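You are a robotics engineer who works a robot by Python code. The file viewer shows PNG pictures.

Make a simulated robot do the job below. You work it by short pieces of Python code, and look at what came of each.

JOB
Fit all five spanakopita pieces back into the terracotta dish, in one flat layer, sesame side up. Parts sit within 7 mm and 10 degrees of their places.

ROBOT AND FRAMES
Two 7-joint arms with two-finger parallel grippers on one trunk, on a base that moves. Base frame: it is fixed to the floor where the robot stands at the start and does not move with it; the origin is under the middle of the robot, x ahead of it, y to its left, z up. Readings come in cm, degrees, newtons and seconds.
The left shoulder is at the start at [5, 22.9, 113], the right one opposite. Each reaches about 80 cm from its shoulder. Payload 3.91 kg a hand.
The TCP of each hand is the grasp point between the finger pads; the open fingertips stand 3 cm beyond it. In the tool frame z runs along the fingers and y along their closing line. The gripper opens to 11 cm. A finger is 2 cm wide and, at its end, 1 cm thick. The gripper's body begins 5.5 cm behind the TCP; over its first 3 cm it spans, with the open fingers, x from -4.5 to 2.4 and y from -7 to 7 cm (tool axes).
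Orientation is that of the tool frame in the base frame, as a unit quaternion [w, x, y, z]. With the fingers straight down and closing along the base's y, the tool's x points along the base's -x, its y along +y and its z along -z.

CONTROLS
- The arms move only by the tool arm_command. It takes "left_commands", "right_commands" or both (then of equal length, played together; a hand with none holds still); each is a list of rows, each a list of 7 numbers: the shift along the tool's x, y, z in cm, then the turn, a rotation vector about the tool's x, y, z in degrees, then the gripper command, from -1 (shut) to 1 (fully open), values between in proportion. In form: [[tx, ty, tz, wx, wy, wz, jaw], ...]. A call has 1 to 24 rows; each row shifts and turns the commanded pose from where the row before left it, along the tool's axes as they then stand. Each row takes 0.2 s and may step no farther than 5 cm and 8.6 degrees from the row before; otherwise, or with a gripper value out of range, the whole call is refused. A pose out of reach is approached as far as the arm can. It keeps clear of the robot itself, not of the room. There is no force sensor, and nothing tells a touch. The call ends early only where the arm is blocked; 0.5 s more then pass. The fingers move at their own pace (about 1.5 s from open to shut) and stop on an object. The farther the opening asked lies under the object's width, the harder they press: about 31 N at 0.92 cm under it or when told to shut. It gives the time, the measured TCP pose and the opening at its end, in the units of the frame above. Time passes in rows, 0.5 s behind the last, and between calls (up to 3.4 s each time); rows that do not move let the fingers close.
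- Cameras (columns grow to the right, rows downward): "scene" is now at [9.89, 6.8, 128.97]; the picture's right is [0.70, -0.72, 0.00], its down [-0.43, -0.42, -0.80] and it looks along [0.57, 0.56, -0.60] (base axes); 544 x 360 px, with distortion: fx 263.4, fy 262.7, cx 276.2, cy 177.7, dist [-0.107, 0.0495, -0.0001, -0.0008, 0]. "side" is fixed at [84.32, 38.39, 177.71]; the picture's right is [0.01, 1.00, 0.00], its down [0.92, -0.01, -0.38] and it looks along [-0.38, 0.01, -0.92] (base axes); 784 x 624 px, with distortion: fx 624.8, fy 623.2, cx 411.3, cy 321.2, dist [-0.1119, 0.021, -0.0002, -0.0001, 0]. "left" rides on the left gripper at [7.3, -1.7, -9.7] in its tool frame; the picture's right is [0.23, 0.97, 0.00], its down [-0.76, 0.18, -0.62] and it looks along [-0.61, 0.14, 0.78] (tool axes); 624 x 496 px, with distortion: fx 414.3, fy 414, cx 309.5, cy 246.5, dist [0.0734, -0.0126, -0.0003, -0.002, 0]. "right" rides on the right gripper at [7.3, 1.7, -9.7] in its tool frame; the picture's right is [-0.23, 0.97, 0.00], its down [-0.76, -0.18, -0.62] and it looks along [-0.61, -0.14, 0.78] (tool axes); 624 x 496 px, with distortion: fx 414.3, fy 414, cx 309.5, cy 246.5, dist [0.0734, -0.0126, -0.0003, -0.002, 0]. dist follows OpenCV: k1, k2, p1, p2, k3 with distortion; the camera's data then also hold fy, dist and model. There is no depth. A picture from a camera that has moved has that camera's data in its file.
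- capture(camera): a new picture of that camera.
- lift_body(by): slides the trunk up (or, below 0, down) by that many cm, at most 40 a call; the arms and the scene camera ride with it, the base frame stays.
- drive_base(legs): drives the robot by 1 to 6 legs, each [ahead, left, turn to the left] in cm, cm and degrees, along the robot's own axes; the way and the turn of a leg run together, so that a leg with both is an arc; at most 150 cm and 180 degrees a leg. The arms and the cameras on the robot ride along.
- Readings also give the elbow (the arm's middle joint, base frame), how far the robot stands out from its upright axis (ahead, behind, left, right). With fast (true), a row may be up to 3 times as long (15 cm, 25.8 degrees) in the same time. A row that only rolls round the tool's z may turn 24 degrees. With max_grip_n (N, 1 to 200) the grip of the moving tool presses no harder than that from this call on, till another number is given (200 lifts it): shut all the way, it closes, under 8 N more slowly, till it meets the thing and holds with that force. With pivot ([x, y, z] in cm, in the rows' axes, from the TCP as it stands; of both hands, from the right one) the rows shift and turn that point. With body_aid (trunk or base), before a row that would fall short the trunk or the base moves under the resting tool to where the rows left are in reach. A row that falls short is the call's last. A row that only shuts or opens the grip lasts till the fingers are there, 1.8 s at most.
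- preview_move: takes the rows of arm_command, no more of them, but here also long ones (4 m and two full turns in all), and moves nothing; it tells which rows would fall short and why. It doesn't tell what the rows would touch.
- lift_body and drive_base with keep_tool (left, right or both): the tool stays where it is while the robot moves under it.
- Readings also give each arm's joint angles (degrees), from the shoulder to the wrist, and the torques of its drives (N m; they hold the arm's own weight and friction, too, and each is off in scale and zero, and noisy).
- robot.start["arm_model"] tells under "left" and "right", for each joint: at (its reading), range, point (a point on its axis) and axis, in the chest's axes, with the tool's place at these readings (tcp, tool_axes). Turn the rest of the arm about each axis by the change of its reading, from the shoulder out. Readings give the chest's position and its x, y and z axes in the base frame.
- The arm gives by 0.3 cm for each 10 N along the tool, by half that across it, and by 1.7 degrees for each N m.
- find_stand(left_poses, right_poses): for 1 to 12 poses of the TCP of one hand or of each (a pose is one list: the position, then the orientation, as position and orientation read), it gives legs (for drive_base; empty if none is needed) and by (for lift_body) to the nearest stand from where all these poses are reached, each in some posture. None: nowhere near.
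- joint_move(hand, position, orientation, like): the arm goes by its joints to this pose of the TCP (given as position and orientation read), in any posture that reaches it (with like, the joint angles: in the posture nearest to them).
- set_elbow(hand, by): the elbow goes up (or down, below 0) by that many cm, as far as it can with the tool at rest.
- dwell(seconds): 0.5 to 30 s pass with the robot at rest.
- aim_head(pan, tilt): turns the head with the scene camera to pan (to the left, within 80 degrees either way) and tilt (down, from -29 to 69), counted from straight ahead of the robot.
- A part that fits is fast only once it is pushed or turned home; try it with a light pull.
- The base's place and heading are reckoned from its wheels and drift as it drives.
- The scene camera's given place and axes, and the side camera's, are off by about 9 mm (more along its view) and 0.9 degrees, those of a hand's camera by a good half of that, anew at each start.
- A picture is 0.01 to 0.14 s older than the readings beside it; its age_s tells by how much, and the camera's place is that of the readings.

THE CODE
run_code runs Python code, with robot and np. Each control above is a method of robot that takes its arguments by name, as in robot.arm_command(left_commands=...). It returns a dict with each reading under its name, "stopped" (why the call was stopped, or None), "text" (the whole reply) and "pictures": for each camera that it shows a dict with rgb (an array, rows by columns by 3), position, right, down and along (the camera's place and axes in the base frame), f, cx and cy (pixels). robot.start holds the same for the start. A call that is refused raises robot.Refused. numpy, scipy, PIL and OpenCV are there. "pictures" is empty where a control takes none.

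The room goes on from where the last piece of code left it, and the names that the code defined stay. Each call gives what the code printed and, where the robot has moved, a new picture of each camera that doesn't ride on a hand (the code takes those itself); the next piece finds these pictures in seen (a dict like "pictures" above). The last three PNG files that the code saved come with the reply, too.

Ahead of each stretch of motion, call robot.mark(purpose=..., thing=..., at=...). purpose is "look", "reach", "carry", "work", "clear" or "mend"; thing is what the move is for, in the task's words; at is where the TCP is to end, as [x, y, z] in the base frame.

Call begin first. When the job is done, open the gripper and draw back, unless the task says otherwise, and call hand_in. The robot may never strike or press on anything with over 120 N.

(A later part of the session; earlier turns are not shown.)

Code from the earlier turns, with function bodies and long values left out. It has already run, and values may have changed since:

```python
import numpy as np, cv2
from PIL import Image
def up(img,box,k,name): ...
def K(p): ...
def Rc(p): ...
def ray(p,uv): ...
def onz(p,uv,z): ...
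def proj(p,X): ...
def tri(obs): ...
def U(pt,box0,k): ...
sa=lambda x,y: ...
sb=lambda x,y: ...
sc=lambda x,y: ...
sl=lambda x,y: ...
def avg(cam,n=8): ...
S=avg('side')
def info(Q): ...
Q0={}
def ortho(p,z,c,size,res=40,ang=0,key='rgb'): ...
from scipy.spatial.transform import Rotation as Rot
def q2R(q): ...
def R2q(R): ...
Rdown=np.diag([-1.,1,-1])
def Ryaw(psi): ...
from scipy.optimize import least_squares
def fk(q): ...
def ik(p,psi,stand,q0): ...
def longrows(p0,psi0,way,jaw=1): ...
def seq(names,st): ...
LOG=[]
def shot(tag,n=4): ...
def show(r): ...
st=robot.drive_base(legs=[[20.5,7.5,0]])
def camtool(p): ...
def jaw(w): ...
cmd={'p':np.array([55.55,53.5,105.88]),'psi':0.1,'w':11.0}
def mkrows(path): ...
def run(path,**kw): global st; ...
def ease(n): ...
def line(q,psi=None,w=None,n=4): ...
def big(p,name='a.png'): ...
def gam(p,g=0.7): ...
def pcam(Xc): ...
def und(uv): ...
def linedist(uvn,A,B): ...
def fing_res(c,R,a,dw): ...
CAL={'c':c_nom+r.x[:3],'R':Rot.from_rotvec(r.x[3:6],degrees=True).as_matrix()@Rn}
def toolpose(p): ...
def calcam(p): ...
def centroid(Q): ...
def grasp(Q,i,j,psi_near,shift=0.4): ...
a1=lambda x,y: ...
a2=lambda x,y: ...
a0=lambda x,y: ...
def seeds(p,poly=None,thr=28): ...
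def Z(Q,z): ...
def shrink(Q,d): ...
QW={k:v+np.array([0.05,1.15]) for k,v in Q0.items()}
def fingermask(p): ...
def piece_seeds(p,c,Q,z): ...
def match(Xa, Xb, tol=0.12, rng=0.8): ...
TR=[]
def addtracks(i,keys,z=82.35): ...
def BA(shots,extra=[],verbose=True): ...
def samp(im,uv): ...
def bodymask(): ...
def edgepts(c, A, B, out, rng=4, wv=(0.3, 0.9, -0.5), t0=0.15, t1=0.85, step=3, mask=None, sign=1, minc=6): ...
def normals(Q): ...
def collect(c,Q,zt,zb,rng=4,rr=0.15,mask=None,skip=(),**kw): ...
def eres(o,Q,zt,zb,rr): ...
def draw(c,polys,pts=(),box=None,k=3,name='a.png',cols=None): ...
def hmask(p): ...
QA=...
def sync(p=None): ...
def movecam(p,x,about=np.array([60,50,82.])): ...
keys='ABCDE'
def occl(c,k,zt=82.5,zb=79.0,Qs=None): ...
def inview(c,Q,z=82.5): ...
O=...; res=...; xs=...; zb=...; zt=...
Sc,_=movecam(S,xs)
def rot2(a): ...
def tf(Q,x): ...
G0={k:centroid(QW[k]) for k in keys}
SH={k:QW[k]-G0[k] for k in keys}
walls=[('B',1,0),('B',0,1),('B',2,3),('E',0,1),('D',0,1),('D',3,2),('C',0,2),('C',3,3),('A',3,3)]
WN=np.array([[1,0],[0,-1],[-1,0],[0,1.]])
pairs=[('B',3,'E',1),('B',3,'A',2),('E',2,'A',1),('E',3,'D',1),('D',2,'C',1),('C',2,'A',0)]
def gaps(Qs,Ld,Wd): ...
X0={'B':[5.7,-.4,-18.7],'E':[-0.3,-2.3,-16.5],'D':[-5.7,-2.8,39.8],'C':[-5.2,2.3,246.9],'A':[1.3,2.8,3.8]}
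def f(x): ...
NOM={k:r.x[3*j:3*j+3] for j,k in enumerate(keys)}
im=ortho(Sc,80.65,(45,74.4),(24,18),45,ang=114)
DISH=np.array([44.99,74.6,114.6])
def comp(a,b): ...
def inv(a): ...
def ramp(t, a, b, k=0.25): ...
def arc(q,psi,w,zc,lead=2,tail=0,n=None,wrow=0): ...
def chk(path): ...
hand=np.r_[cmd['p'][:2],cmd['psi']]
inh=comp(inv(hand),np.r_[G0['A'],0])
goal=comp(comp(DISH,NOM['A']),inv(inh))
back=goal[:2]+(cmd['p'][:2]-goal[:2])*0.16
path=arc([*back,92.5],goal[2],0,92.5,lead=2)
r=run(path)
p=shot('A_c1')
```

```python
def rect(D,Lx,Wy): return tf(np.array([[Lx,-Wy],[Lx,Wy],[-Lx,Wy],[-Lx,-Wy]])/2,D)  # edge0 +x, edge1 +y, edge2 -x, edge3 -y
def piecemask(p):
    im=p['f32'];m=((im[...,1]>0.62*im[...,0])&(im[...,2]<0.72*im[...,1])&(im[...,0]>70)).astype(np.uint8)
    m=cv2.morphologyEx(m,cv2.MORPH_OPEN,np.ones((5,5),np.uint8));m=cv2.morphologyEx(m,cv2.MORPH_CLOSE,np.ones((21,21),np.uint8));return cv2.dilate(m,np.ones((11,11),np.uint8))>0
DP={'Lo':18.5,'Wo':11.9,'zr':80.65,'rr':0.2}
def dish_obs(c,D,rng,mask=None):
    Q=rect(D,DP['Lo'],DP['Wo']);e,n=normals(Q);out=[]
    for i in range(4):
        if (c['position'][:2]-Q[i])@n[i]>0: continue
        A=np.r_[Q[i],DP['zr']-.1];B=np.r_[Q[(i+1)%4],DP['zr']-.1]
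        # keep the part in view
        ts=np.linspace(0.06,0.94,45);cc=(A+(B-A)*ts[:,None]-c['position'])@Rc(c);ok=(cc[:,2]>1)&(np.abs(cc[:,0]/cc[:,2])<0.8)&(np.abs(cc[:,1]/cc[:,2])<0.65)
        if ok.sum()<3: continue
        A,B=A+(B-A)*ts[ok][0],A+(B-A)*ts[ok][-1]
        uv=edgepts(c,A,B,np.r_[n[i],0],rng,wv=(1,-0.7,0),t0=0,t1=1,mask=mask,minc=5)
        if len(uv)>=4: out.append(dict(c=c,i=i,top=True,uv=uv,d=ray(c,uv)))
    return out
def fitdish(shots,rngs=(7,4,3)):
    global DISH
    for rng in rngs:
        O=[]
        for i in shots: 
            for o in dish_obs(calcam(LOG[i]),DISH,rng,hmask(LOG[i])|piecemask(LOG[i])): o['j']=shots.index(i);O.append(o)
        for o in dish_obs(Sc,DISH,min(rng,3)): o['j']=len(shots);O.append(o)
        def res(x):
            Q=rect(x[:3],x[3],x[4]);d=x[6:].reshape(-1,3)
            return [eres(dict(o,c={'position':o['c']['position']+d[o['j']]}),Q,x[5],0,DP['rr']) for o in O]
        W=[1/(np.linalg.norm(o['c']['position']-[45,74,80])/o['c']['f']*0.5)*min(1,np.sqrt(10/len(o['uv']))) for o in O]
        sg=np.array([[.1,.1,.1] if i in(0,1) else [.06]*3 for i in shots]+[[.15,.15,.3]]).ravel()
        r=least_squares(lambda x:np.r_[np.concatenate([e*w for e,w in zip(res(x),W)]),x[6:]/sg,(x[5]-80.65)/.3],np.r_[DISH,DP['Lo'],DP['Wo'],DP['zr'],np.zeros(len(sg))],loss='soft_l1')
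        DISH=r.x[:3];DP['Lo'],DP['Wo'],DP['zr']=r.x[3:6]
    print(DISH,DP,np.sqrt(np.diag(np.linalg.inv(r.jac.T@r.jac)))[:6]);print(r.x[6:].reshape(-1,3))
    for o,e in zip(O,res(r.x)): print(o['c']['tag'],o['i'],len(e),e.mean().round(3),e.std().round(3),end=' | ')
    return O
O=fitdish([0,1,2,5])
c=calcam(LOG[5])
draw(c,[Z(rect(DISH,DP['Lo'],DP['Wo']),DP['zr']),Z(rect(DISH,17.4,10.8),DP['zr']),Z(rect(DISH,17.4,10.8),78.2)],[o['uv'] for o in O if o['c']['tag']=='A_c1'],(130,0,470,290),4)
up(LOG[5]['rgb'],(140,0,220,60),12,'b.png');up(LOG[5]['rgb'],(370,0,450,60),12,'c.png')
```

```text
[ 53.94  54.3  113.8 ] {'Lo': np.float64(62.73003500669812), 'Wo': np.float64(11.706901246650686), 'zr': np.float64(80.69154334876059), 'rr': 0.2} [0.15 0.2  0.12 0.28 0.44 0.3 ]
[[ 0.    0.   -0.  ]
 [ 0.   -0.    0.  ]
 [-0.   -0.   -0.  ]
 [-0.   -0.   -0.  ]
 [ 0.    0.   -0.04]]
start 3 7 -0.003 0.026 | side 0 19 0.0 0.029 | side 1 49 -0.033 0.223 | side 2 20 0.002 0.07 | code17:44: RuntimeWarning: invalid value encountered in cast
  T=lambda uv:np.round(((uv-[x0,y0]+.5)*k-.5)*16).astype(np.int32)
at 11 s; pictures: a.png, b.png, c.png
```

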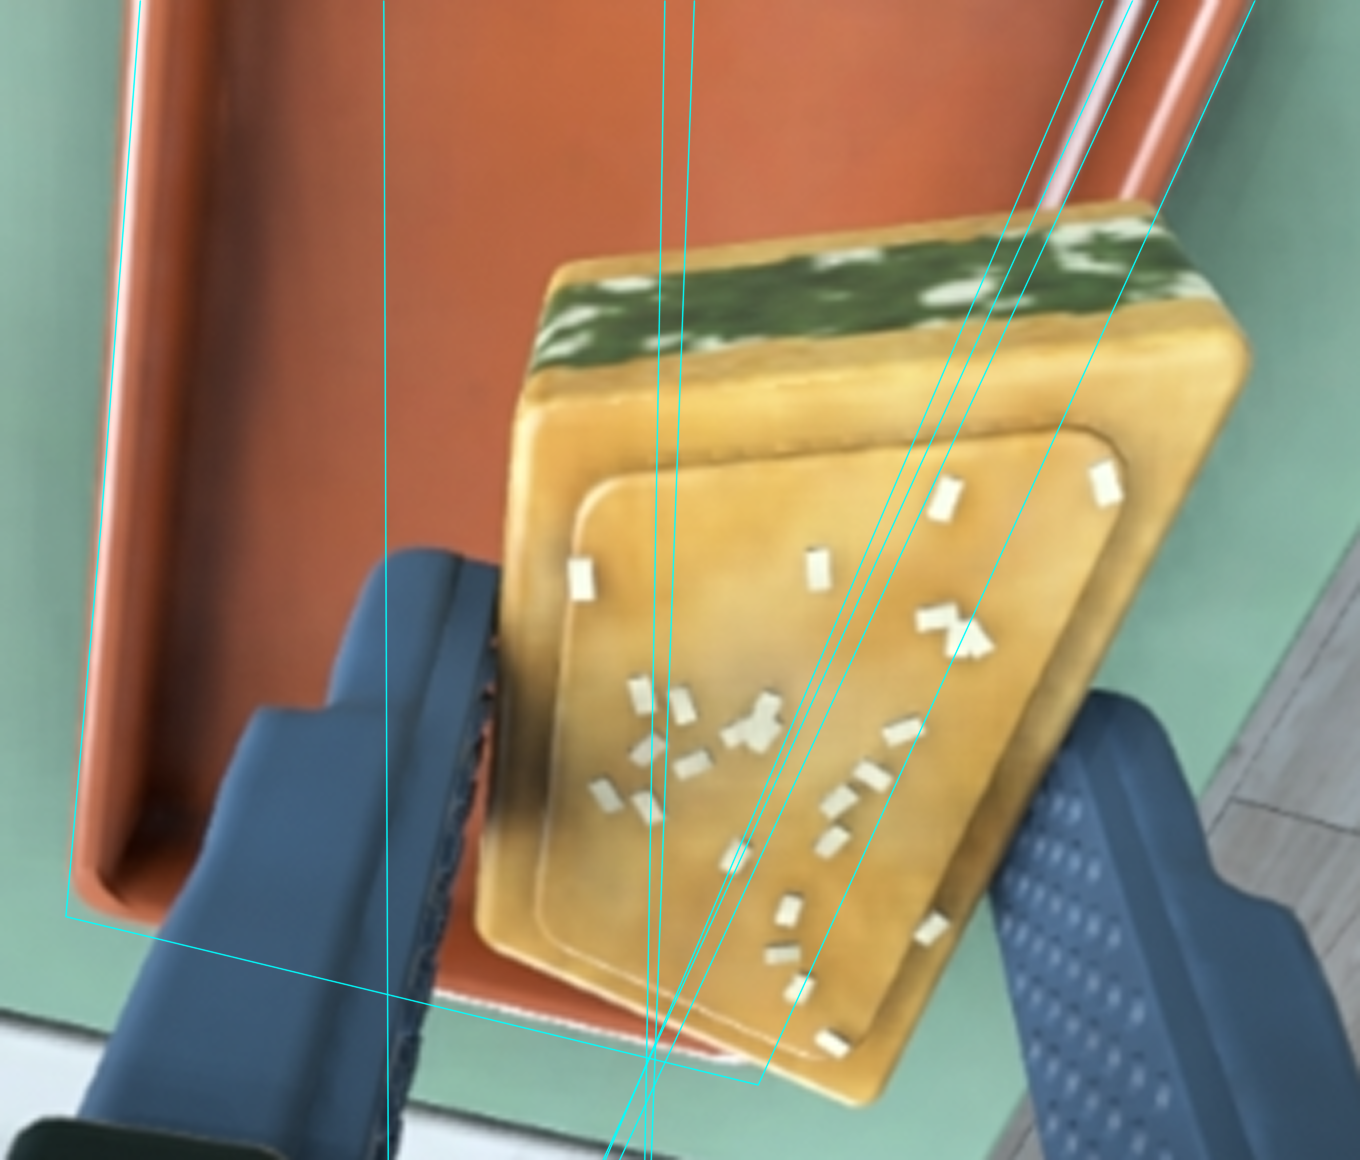

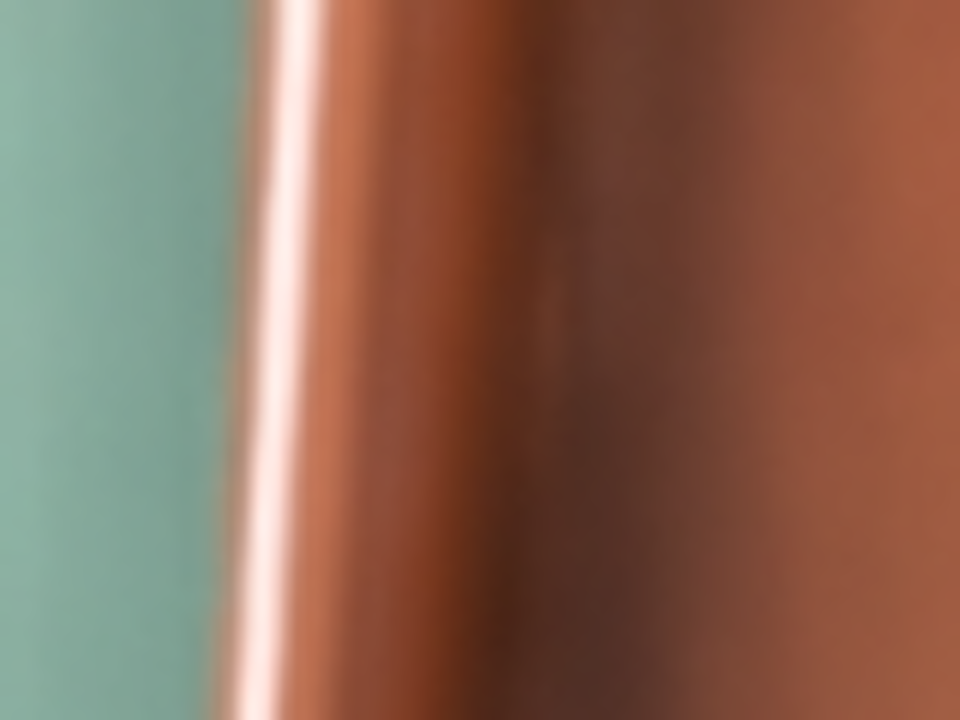

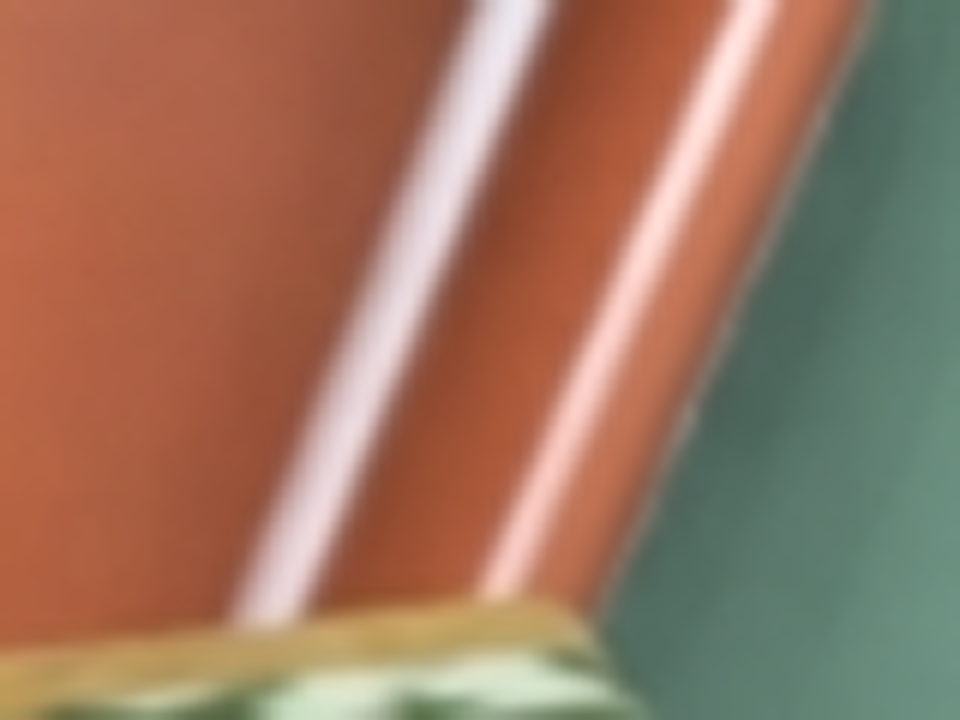

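```python
DISH=np.array([44.99,74.6,114.6]);DP={'Lo':18.5,'Wo':11.9,'zr':80.65,'rr':0.2,'tw':0.55}
def piecemask(p):
    im=p['f32'];m=((im[...,1]>0.66*im[...,0])&(im[...,0]>im[...,1])&(im[...,2]<0.68*im[...,1])&(im[...,0]>70)).astype(np.uint8)
    m=cv2.morphologyEx(m,cv2.MORPH_OPEN,np.ones((7,7),np.uint8));m=cv2.morphologyEx(m,cv2.MORPH_CLOSE,np.ones((35,35),np.uint8));return cv2.dilate(m,np.ones((11,11),np.uint8))>0
def dish_obs(c,D,rng,mask=None,inner=True):
    Qo=rect(D,DP['Lo'],DP['Wo']);e,n=normals(Qo);out=[]
    im=c['f32'];c2=dict(c,f32=np.repeat((40*np.tanh((im[...,0]-im[...,1]+2)/35))[...,None],3,2))
    for i in range(4):
        d=(c['position'][:2]-Qo[i])@n[i];inn=d>0
        if inn and (not inner or d<2): continue
        Q=shrink(Qo,DP['tw']) if inn else Qo
        A=np.r_[Q[i],DP['zr']-.1];B=np.r_[Q[(i+1)%4],DP['zr']-.1]
        ts=np.linspace(0.08,0.92,60);cc=(A+(B-A)*ts[:,None]-c['position'])@Rc(c);ok=(cc[:,2]>1)&(np.abs(cc[:,0]/cc[:,2])<0.76)&(np.abs(cc[:,1]/cc[:,2])<0.6)
        if ok.sum()<3: continue
        A,B=A+(B-A)*ts[ok][0],A+(B-A)*ts[ok][-1]
        if inn: uv=edgepts(c,A,B,np.r_[-n[i],0],min(rng,3),wv=(.4,.4,.2),t0=0,t1=1,mask=mask,minc=5)
        else: uv=edgepts(c2,A,B,np.r_[n[i],0],rng,wv=(1,0,0),t0=0,t1=1,mask=mask,minc=4)
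        if len(uv)>=4: out.append(dict(c=c,i=i,top=True,inn=inn,uv=uv,d=ray(c,uv)))
    return out
def dres(o,D,Lo,Wo,zr,tw,dp=0):
    Q=rect(D,Lo,Wo);oo=dict(o,c={'position':o['c']['position']+dp})
    if o['inn']:
        Q=shrink(Q,tw)[::-1];oo['i']=(2-o['i'])%4
    return eres(oo,Q,zr,0,DP['rr'])
def fitdish(shots,rngs=(7,4,3),side=True):
    global DISH
    for rng in rngs:
        O=[]
        for i in shots: 
            for o in dish_obs(calcam(LOG[i]),DISH,rng,hmask(LOG[i])|piecemask(LOG[i])):
                if i==0 and o['inn']: continue
                o['j']=shots.index(i);O.append(o)
        for o in dish_obs(Sc,DISH,min(rng,3)): o['j']=len(shots);O.append(o)
        res=lambda x:[dres(o,x[:3],*x[3:7],x[7:].reshape(-1,3)[o['j']]) for o in O]
        W=[1/(np.linalg.norm(o['c']['position']-[45,74,80])/o['c']['f']*0.5)*min(1,np.sqrt(10/len(o['uv']))) for o in O]
        sg=np.array([[.1,.1,.1] if i in(0,1) else [.06]*3 for i in shots]+[[.15,.15,.3]]).ravel()
        r=least_squares(lambda x:np.r_[np.concatenate([e*w for e,w in zip(res(x),W)]),x[7:]/sg,(x[3:7]-[18.5,11.9,80.65,.55])/.3],np.r_[DISH,DP['Lo'],DP['Wo'],DP['zr'],DP['tw'],np.zeros(len(sg))],loss='soft_l1')
        DISH=r.x[:3];DP['Lo'],DP['Wo'],DP['zr'],DP['tw']=r.x[3:7]
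    print(DISH,r.x[3:7],np.sqrt(np.diag(np.linalg.inv(r.jac.T@r.jac)))[:7]);print(r.x[7:].reshape(-1,3))
    for o,e in zip(O,res(r.x)): print(o['c']['tag'],o['i'],'in' if o['inn'] else 'out',len(e),e.mean().round(3),e.std().round(3),end=' | ')
    return O
O=fitdish([0,1,2,5])
def dpolys(zf=78.2):
    Q=rect(DISH,DP['Lo'],DP['Wo']);Qi=shrink(Q,DP['tw']);return [Z(Q,DP['zr']),Z(Qi,DP['zr']),Z(Qi,zf)]
def draw(c,polys,pts=(),box=None,k=3,name='a.png',cols=None):
    im=c['rgb'];H,W=im.shape[:2];box=box or (0,0,W,H);x0,y0,x1,y1=box
    im=cv2.resize(np.ascontiguousarray(im[y0:y1,x0:x1]),None,fx=k,fy=k,interpolation=cv2.INTER_CUBIC)
    T=lambda uv:np.round(((uv-[x0,y0]+.5)*k-.5)*16).astype(np.int32)
    for n,P in enumerate(polys):
        P=np.array(P)
        for i in range(len(P)):
            D=P[i]+(P[(i+1)%len(P)]-P[i])*np.linspace(0,1,30)[:,None];cc=(D-c['position'])@Rc(c);ok=(cc[:,2]>1)&(np.abs(cc[:,:2]/cc[:,2:])<1.0).all(1)
            if ok.sum()>1: cv2.polylines(im,[T(proj(c,D[ok]))],False,(cols[n] if cols else (0,255,255)),1,cv2.LINE_AA,4)
    for uv in pts:
        for q in T(np.array(uv)): cv2.circle(im,tuple(int(v) for v in q),24,(0,0,255),-1,cv2.LINE_AA,4)
    Image.fromarray(im).save(name)
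draw(calcam(LOG[5]),dpolys(),[o['uv'] for o in O if o['c']['tag']=='A_c1'],(130,0,470,290),4)
draw(Sc,dpolys(),[o['uv'] for o in O if o['c']['tag']=='side'],(540,265,690,390),7,'b.png')
draw(calcam(LOG[2]),dpolys(),[o['uv'] for o in O if o['c']['tag']=='A_hi'],(545,0,624,135),7,'c.png')
```

```text
[ 44.84  74.56 114.53] [18.38 12.15 80.62  0.43] [0.12 0.13 0.2  0.2  0.19 0.18 0.18]
[[ 0.    0.    0.  ]
 [-0.01  0.01  0.01]
 [ 0.   -0.   -0.  ]
 [ 0.   -0.    0.  ]
 [ 0.01 -0.03 -0.06]]
start 3 out 18 -0.0 0.01 | drive 2 in 12 -0.0 0.008 | A_hi 2 in 32 0.0 0.006 | side 0 out 19 -0.001 0.015 | side 1 out 27 0.002 0.012 | side 2 in 18 0.003 0.017 | side 3 in 26 -0.002 0.027 |
at 11 s; pictures: a.png, b.png, c.png
```

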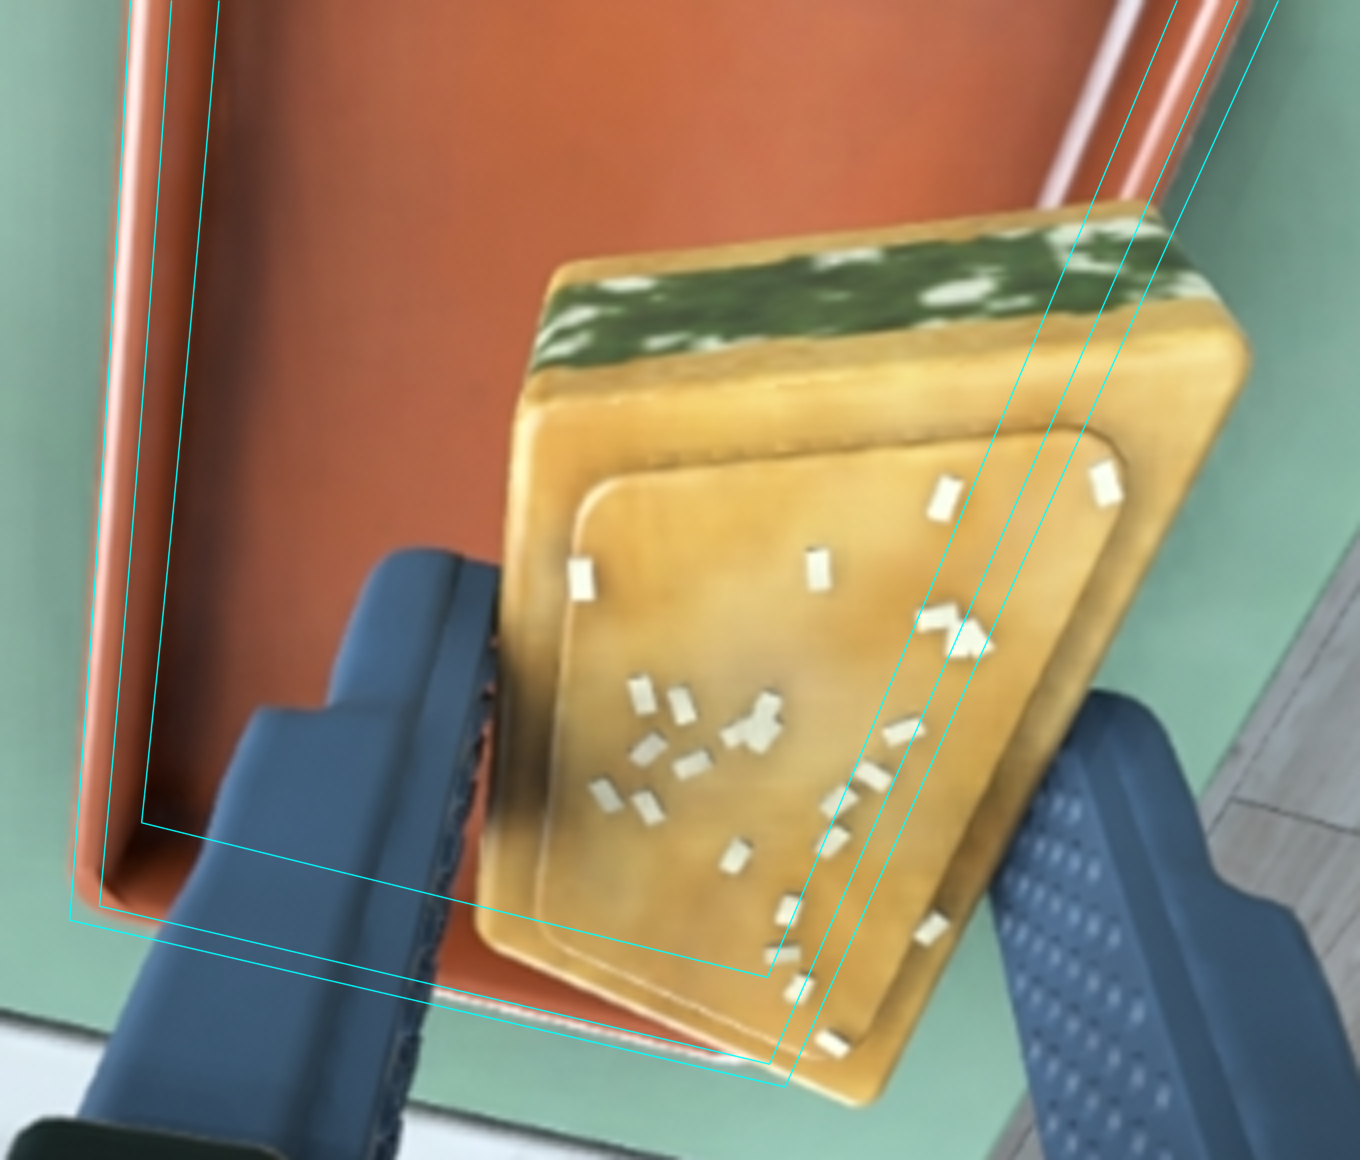

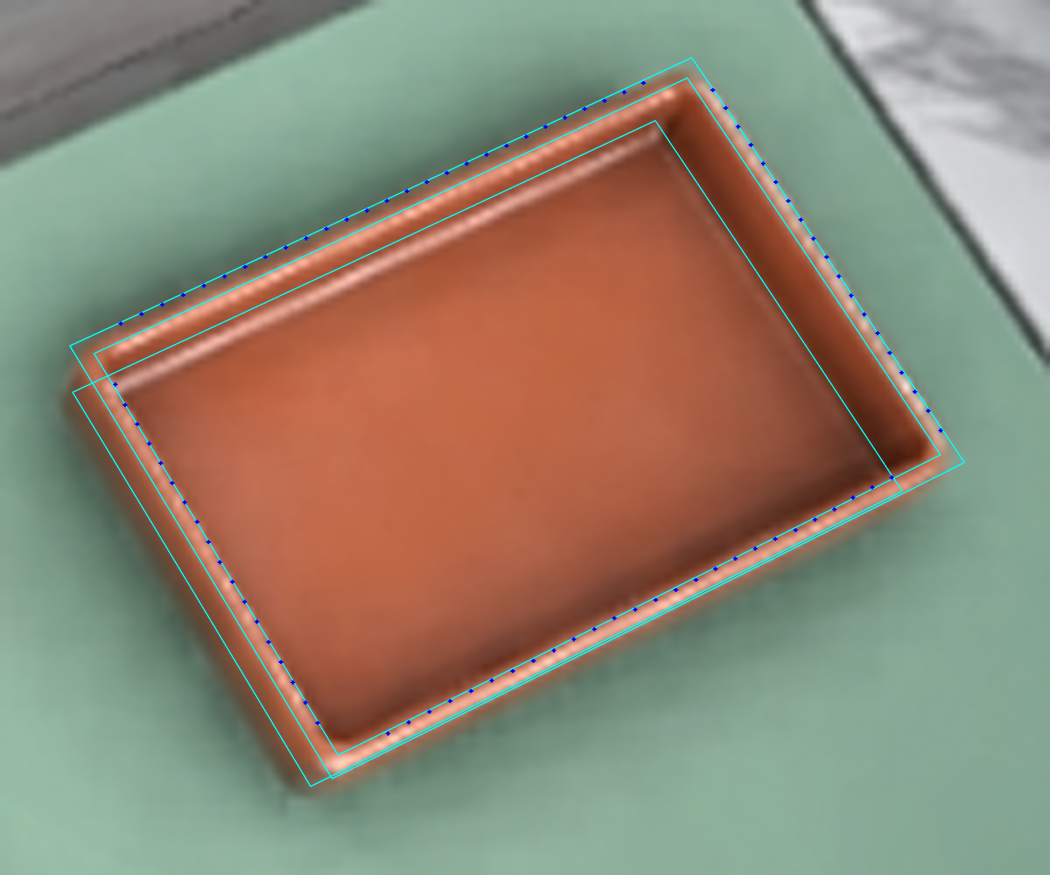

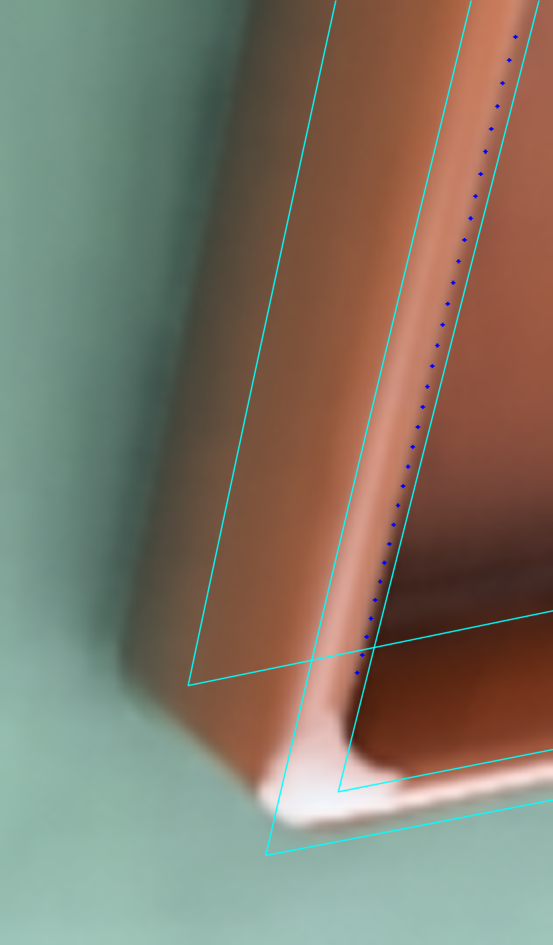

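```python
def fingermask(p):
    im=p['f32'];m=((im[...,2]>im[...,0]+14)&(im[...,2]>im[...,1]+7)&(im[...,0]<150)).astype(np.uint8)
    m=cv2.morphologyEx(m,cv2.MORPH_OPEN,np.ones((5,5),np.uint8));return cv2.dilate(m,np.ones((11,11),np.uint8))>0
def dish_obs(c,D,rng,mask=None,inner=True):
    Qo=rect(D,DP['Lo'],DP['Wo']);e,n=normals(Qo);out=[]
    for i in range(4):
        d=(c['position'][:2]-Qo[i])@n[i];inn=d>0
        if inn and (not inner or d<2): continue
        Q=shrink(Qo,DP['tw']) if inn else Qo
        A=np.r_[Q[i],DP['zr']-.1];B=np.r_[Q[(i+1)%4],DP['zr']-.1]
        ts=np.linspace(0.08,0.92,60);cc=(A+(B-A)*ts[:,None]-c['position'])@Rc(c);ok=(cc[:,2]>1)&(np.abs(cc[:,0]/cc[:,2])<0.76)&(np.abs(cc[:,1]/cc[:,2])<0.6)
        if ok.sum()<3: continue
        A,B=A+(B-A)*ts[ok][0],A+(B-A)*ts[ok][-1]
        if inn: uv=edgepts(c,A,B,np.r_[-n[i],0],min(rng,3),wv=(.4,.4,.2),t0=0,t1=1,mask=mask,minc=5)
        else: uv=edgepts(c,A,B,np.r_[n[i],0],rng,wv=(1,-0.9,0),t0=0,t1=1,mask=mask,minc=4)
        if len(uv)>=4: out.append(dict(c=c,i=i,top=True,inn=inn,uv=uv,d=ray(c,uv)))
    return out
DISH=np.array([44.99,74.5,114.6]);DP.update(Lo=18.3,Wo=11.8,tw=.5)
O=fitdish([0,1,2,5],(5,4,3))
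draw(calcam(LOG[5]),dpolys(),[o['uv'] for o in O if o['c']['tag']=='A_c1'],(130,0,470,290),4)
draw(Sc,dpolys(),[o['uv'] for o in O if o['c']['tag']=='side'],(540,265,690,390),7,'b.png')
draw(calcam(LOG[2]),dpolys(),[o['uv'] for o in O if o['c']['tag']=='A_hi'],(545,0,624,135),7,'c.png')
```

```text
[ 44.93  74.6  114.53] [18.39 12.1  80.48  0.5 ] [0.06 0.09 0.11 0.12 0.1  0.17 0.09]
[[-0.02 -0.01 -0.02]
 [ 0.04  0.04  0.03]
 [ 0.05 -0.    0.01]
 [-0.08 -0.01 -0.  ]
 [ 0.02 -0.01 -0.1 ]]
start 3 out 17 0.001 0.008 | drive 2 in 12 -0.001 0.008 | drive 3 out 31 -0.001 0.008 | A_hi 2 in 31 0.001 0.006 | A_hi 3 out 4 -0.004 0.003 | A_c1 0 out 25 -0.0 0.005 | A_c1 1 out 8 -0.0 0.004 | A_c1 3 out 58 0.001 0.005 | side 0 out 19 0.002 0.012 | side 1 out 27 0.002 0.01 | side 2 in 18 -0.002 0.011 | side 3 in 26 -0.001 0.026 |
at 11 s; pictures: a.png, b.png, c.png
```

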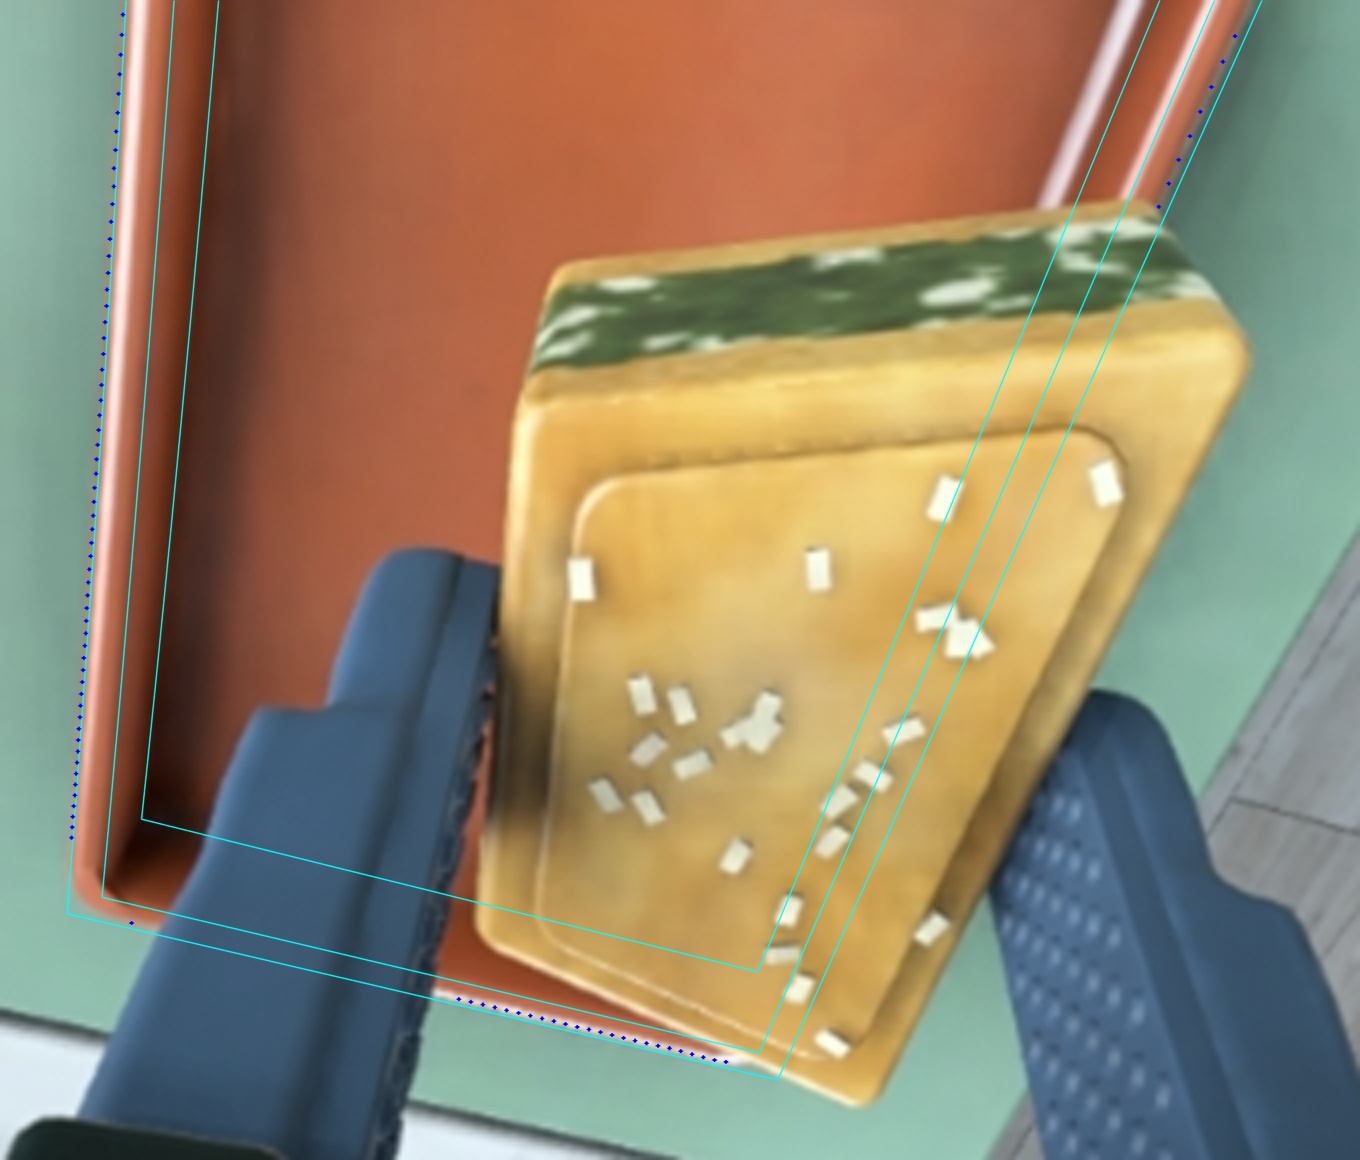

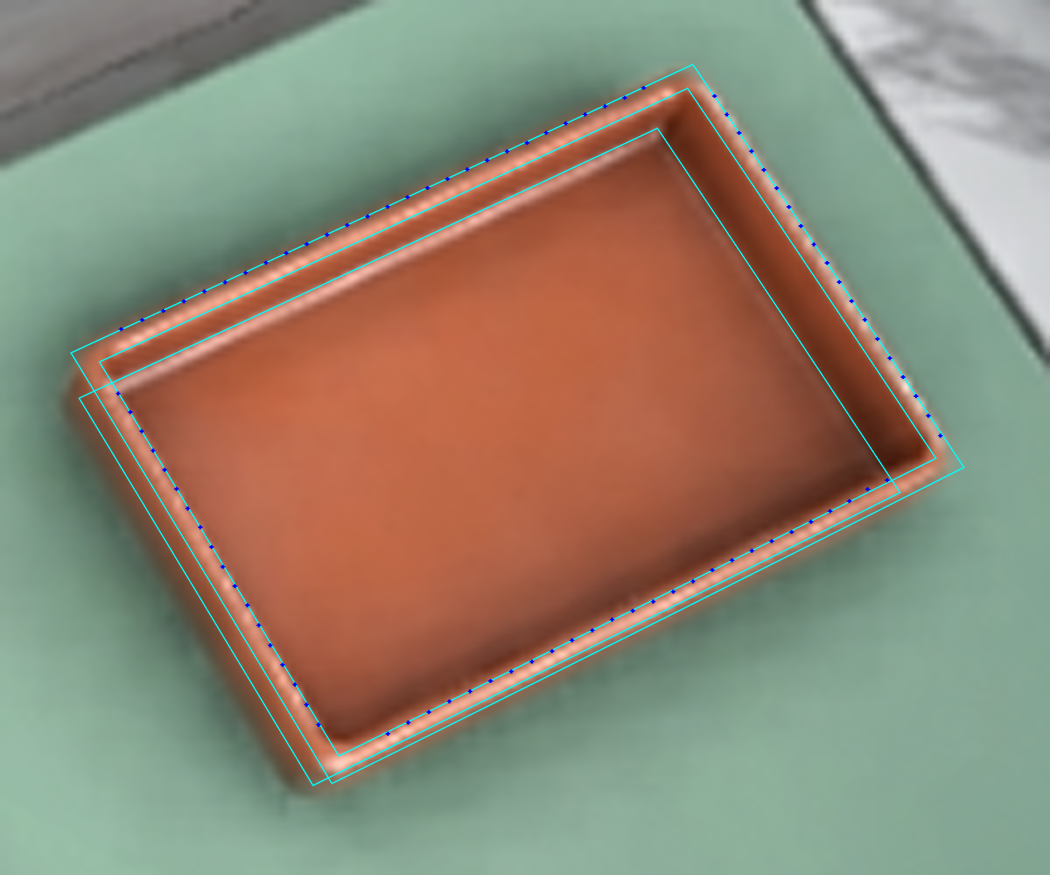

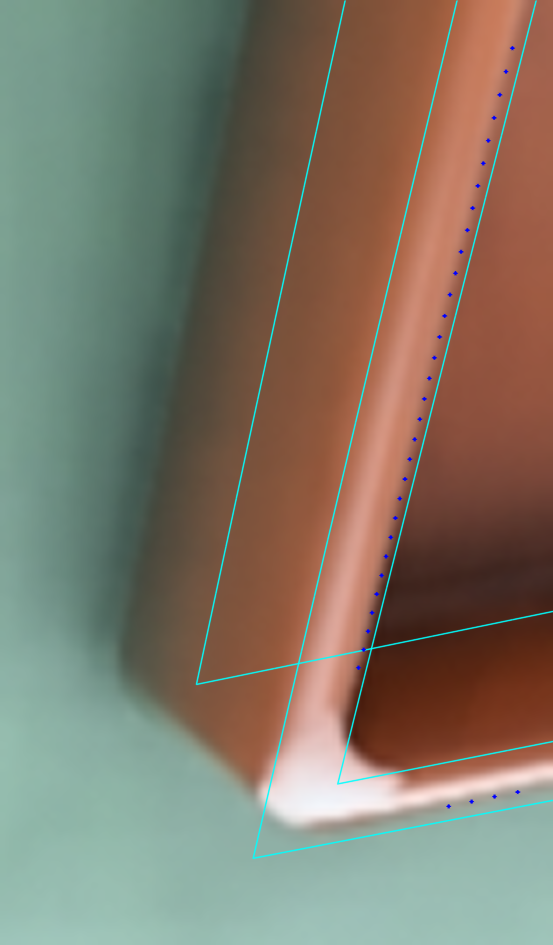

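```python
SEED={'A':np.array([t['X'][:2] for t in TR if t['k']=='A' and len(t['obs'])>=2])-G0['A']};HS=0.30;TH=3.52
def Rof(x): return Rot.from_euler('xyz',[x[4],x[5],x[3]],degrees=True).as_matrix()  # x,y,z(top),yaw,rx,ry
def incam(c,x):
    R=Rof(x);Rm=R.T@Rc(c);q=dict(c);q.update(position=R.T@(c['position']-x[:3]),right=Rm[:,0],down=Rm[:,1],along=Rm[:,2]);return q
def fitpiece(c,k,x,mask=None,sg=(1,1,.3,10,2,2),useedges=True,rng=3,verbose=True):
    x=np.array(x,float);x0=x.copy()
    for it in range(3):
        cp=incam(c,x);sd=piece_seeds(c,cp,shrink(SH[k],-0.15 if it==0 else 0),HS)
        mt=match(onz(cp,sd[:,:2],HS)[:,:2],SEED[k]) if len(sd)>=3 and k in SEED else []
        uv=np.array([sd[a,:2] for a,b in mt]).reshape(-1,2);X=Z(np.array([SEED[k][b] for a,b in mt]).reshape(-1,2),HS)
        O=collect(cp,SH[k],0,-TH,rng=rng,mask=mask) if useedges and (it>0 or not mt) else []
        for o in O: o['dw']=ray(c,o['uv'])
        D=np.linalg.norm(cp['position'])/c['f']
        def parts(x):
            cp=incam(c,x);R=Rof(x)
            return ((proj(cp,X)-uv).ravel() if len(X) else np.zeros(0)),[eres(dict(o,c=cp,d=o['dw']@R),SH[k],0,-TH,.15) for o in O]
        def f(x):
            a,b=parts(x);return np.concatenate([a/0.4]+[e/D/0.6*min(1,np.sqrt(8/len(e))) for e in b]+[(x-x0)/sg])
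        r=least_squares(f,x,loss='soft_l1');x=r.x
    a,b=parts(x)
    if verbose: print(k,x,'seeds',len(mt),'rms',np.sqrt(np.mean(a**2)).round(2) if len(a) else None,[(o['i'],o['top'],len(e),float(e.mean().round(3))) for o,e in zip(O,b)])
    return x
def levelcam(p):
    # the camera in a frame with the TCP at the origin, z up the tool, psi=0
    R=Rdown@CAL['R'];q=dict(p);q.update(position=Rdown@CAL['c'],right=R[:,0],down=R[:,1],along=R[:,2]);return q
for i in (4,5): xin=fitpiece(levelcam(LOG[i]),'A',[inh[0],inh[1],-2.14,inh[2],0,0],hmask(LOG[i]))
def mkrows(path):
    rows=[];p=cmd['p'].copy();R=cmd.get('R');R=Ryaw(cmd['psi']) if R is None else R
    for row in path:
        q,ps,w=row[:3];Rn_=Ryaw(ps) if len(row)<4 else row[3]@Ryaw(ps)
        d=R.T@(np.array(q)-p);rv=Rot.from_matrix(R.T@Rn_).as_rotvec(degrees=True)
        if np.linalg.norm(rv)<1e-6: rv=np.zeros(3)
        rows.append([float(x) for x in d]+[float(x) for x in rv]+[jaw(w)]);p=np.array(q,float);R=Rn_
    return rows
def sync(p=None):
    p=p or LOG[-1];t,Rt=p.get('pose') or toolpose(p)
    ps=np.degrees(np.arctan2(-Rt[1,0],-Rt[0,0]));ps+=360*np.round((cmd['psi']-ps)/360)
    print('sync',t-cmd['p'],round(ps-cmd['psi'],2),'tilt',np.degrees(Rt[:2,2]))
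    cmd['p']=t.copy();cmd['psi']=ps;cmd['R']=Rt
def run(path,**kw):
    global st
    rows=mkrows(path)
    st=robot.arm_command(left_commands=rows,**kw)
    cmd['p']=np.array(path[-1][0],float);cmd['psi']=path[-1][1];cmd['w']=path[-1][2];cmd['R']=None
    for k in ['stopped','clock','left_position','left_grip_width','left_joint angles']: print(k,st[k],end='; ')
    print('cmd',cmd['p'],round(cmd['psi'],2))
    if st['stopped']: print(st['text'])
    return st
sync()
TGT={k:NOM[k].copy() for k in keys}
TGT['A'][1]+=0.08
inh=np.r_[xin[:2],xin[3]];goal=comp(comp(DISH,TGT['A']),inv(inh));print(goal)
n=5;t=np.arange(1,n+1.);a=ramp(t,0,4);b=ramp(t,0,5)
path=[(np.r_[cmd['p'][:2]+(goal[:2]-cmd['p'][:2])*a[i],cmd['p'][2]+(87.0-cmd['p'][2])*b[i]],cmd['psi']+(goal[2]-cmd['psi'])*a[i],0) for i in range(n)]
r=run(path)
p=shot('A_c2');big(p);print(toolpose(p)[0],*camtool(p))
```

```text
A [-0.4   0.2  -2.09 -0.91 -0.16 -0.26] seeds 22 rms 0.25 [(0, np.False_, 36, -0.0), (1, np.True_, 4, -0.001), (2, np.True_, 25, 0.002), (3, np.True_, 46, -0.001)]
A [-0.38  0.19 -2.13 -1.27 -1.54 -0.58] seeds 21 rms 0.27 [(0, np.False_, 35, 0.0), (1, np.True_, 5, 0.005), (2, np.True_, 24, -0.0), (3, np.True_, 30, -0.015)]
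sync [ 0.11  0.3  -0.06] -0.08 tilt [0.08 0.25]
[ 41.79  74.43 119.39]
stopped None; clock 12.5; left_position [41.65, 74.61, 87.04]; left_grip_width 4.65; left_joint angles [-43.9, 60.6, 58.5, 85.6, 68.3, -98.7, 89.7]; cmd [41.79 74.43 87.  ] 119.39
[41.75 74.55 87.04] [ 7.38 -1.76 -9.82] [-32.31 -25.78  73.89]
at 12 s; pictures: scene, side, a.png
```

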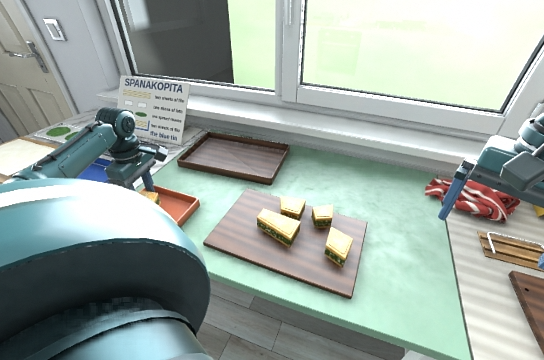

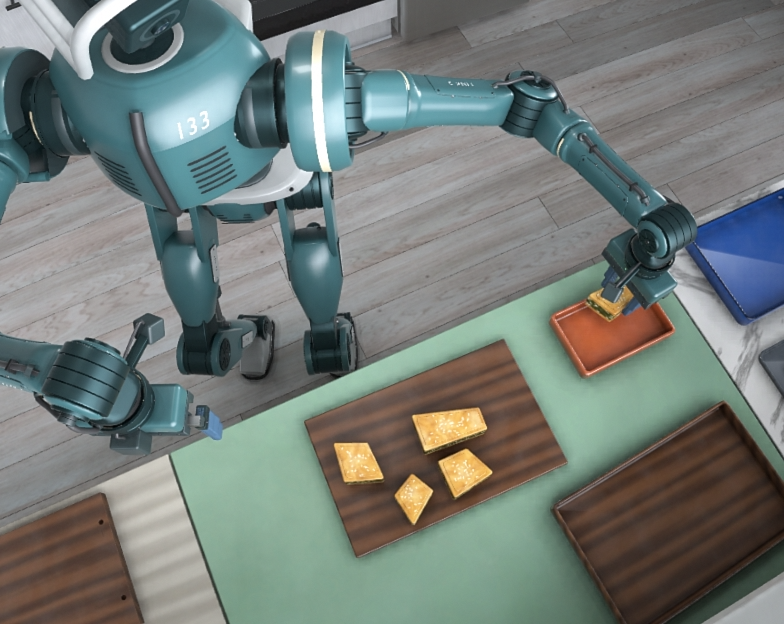

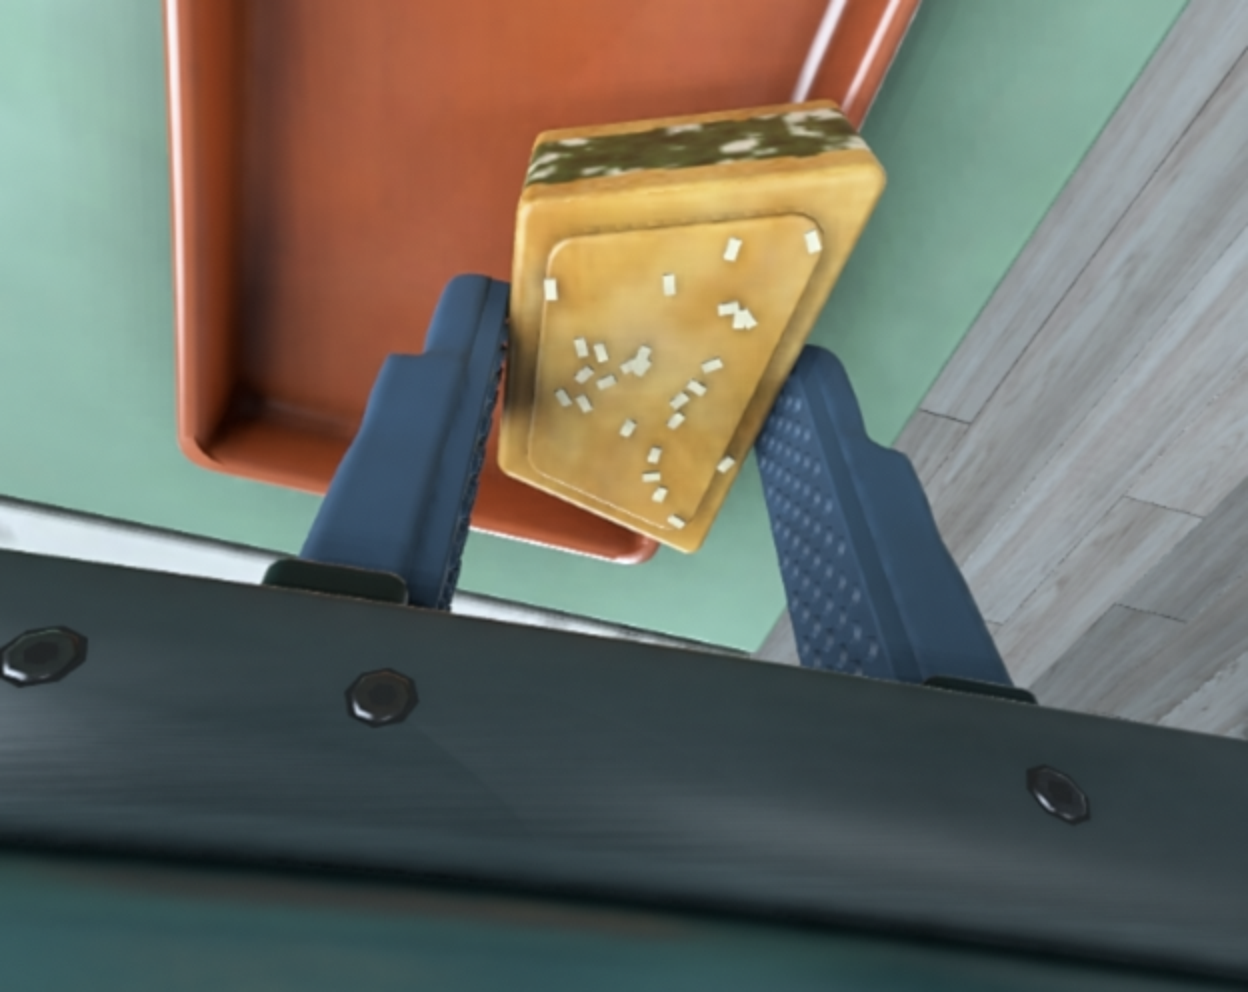

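```python
import inspect
WV=(1,-0.55,0)
def dish_obs(c,D,rng,mask=None,inner=True):
    Qo=rect(D,DP['Lo'],DP['Wo']);e,n=normals(Qo);out=[]
    for i in range(4):
        d=(c['position'][:2]-Qo[i])@n[i];inn=d>0
        if inn and (not inner or d<2): continue
        Q=shrink(Qo,DP['tw']) if inn else Qo
        A=np.r_[Q[i],DP['zr']-.1];B=np.r_[Q[(i+1)%4],DP['zr']-.1]
        ts=np.linspace(0.08,0.92,60);cc=(A+(B-A)*ts[:,None]-c['position'])@Rc(c);ok=(cc[:,2]>1)&(np.abs(cc[:,0]/cc[:,2])<0.76)&(np.abs(cc[:,1]/cc[:,2])<0.6)
        if ok.sum()<3: continue
        A,B=A+(B-A)*ts[ok][0],A+(B-A)*ts[ok][-1]
        if inn: uv=edgepts(c,A,B,np.r_[-n[i],0],min(rng,3),wv=(.4,.4,.2),t0=0,t1=1,mask=mask,minc=5)
        else: uv=edgepts(c,A,B,np.r_[n[i],0],rng,wv=WV,t0=0,t1=1,mask=mask,minc=4)
        if len(uv)>=4: out.append(dict(c=c,i=i,top=True,inn=inn,uv=uv,d=ray(c,uv)))
    return out
O=fitdish([0,1,2,5,6],(5,4,3))
c=calcam(LOG[6])
draw(c,dpolys(78.0),[o['uv'] for o in O if o['c']['tag']=='A_c2'],(70,0,470,300),3)
draw(c,dpolys(78.0),[o['uv'] for o in O if o['c']['tag']=='A_c2'],(80,170,190,260),10,'b.png')
draw(c,dpolys(78.0),[o['uv'] for o in O if o['c']['tag']=='A_c2'],(380,0,470,80),12,'c.png')
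```

```text
[ 44.97  74.53 114.53] [18.48 12.03 80.61  0.56] [0.05 0.08 0.08 0.11 0.09 0.14 0.08]
[[-0.01 -0.   -0.01]
 [ 0.12  0.04  0.03]
 [ 0.12  0.02  0.03]
 [-0.06  0.01  0.02]
 [-0.03 -0.03 -0.1 ]
 [-0.05 -0.08 -0.05]]
start 3 out 17 0.0 0.007 | drive 2 in 12 -0.0 0.008 | drive 3 out 32 -0.002 0.003 | A_hi 2 in 32 0.0 0.006 | A_hi 3 out 4 -0.007 0.002 | A_c1 0 out 25 -0.001 0.006 | A_c1 1 out 10 0.008 0.053 | A_c1 3 out 57 0.0 0.015 | A_c2 0 out 36 0.0 0.004 | A_c2 1 out 10 0.001 0.005 | A_c2 3 out 58 0.001 0.007 | side 0 out 19 0.003 0.014 | side 1 out 27 -0.003 0.025 | side 2 in 18 -0.001 0.01 | side 3 in 26 0.0 0.025 |
at 12 s; pictures: a.png, b.png, c.png
```

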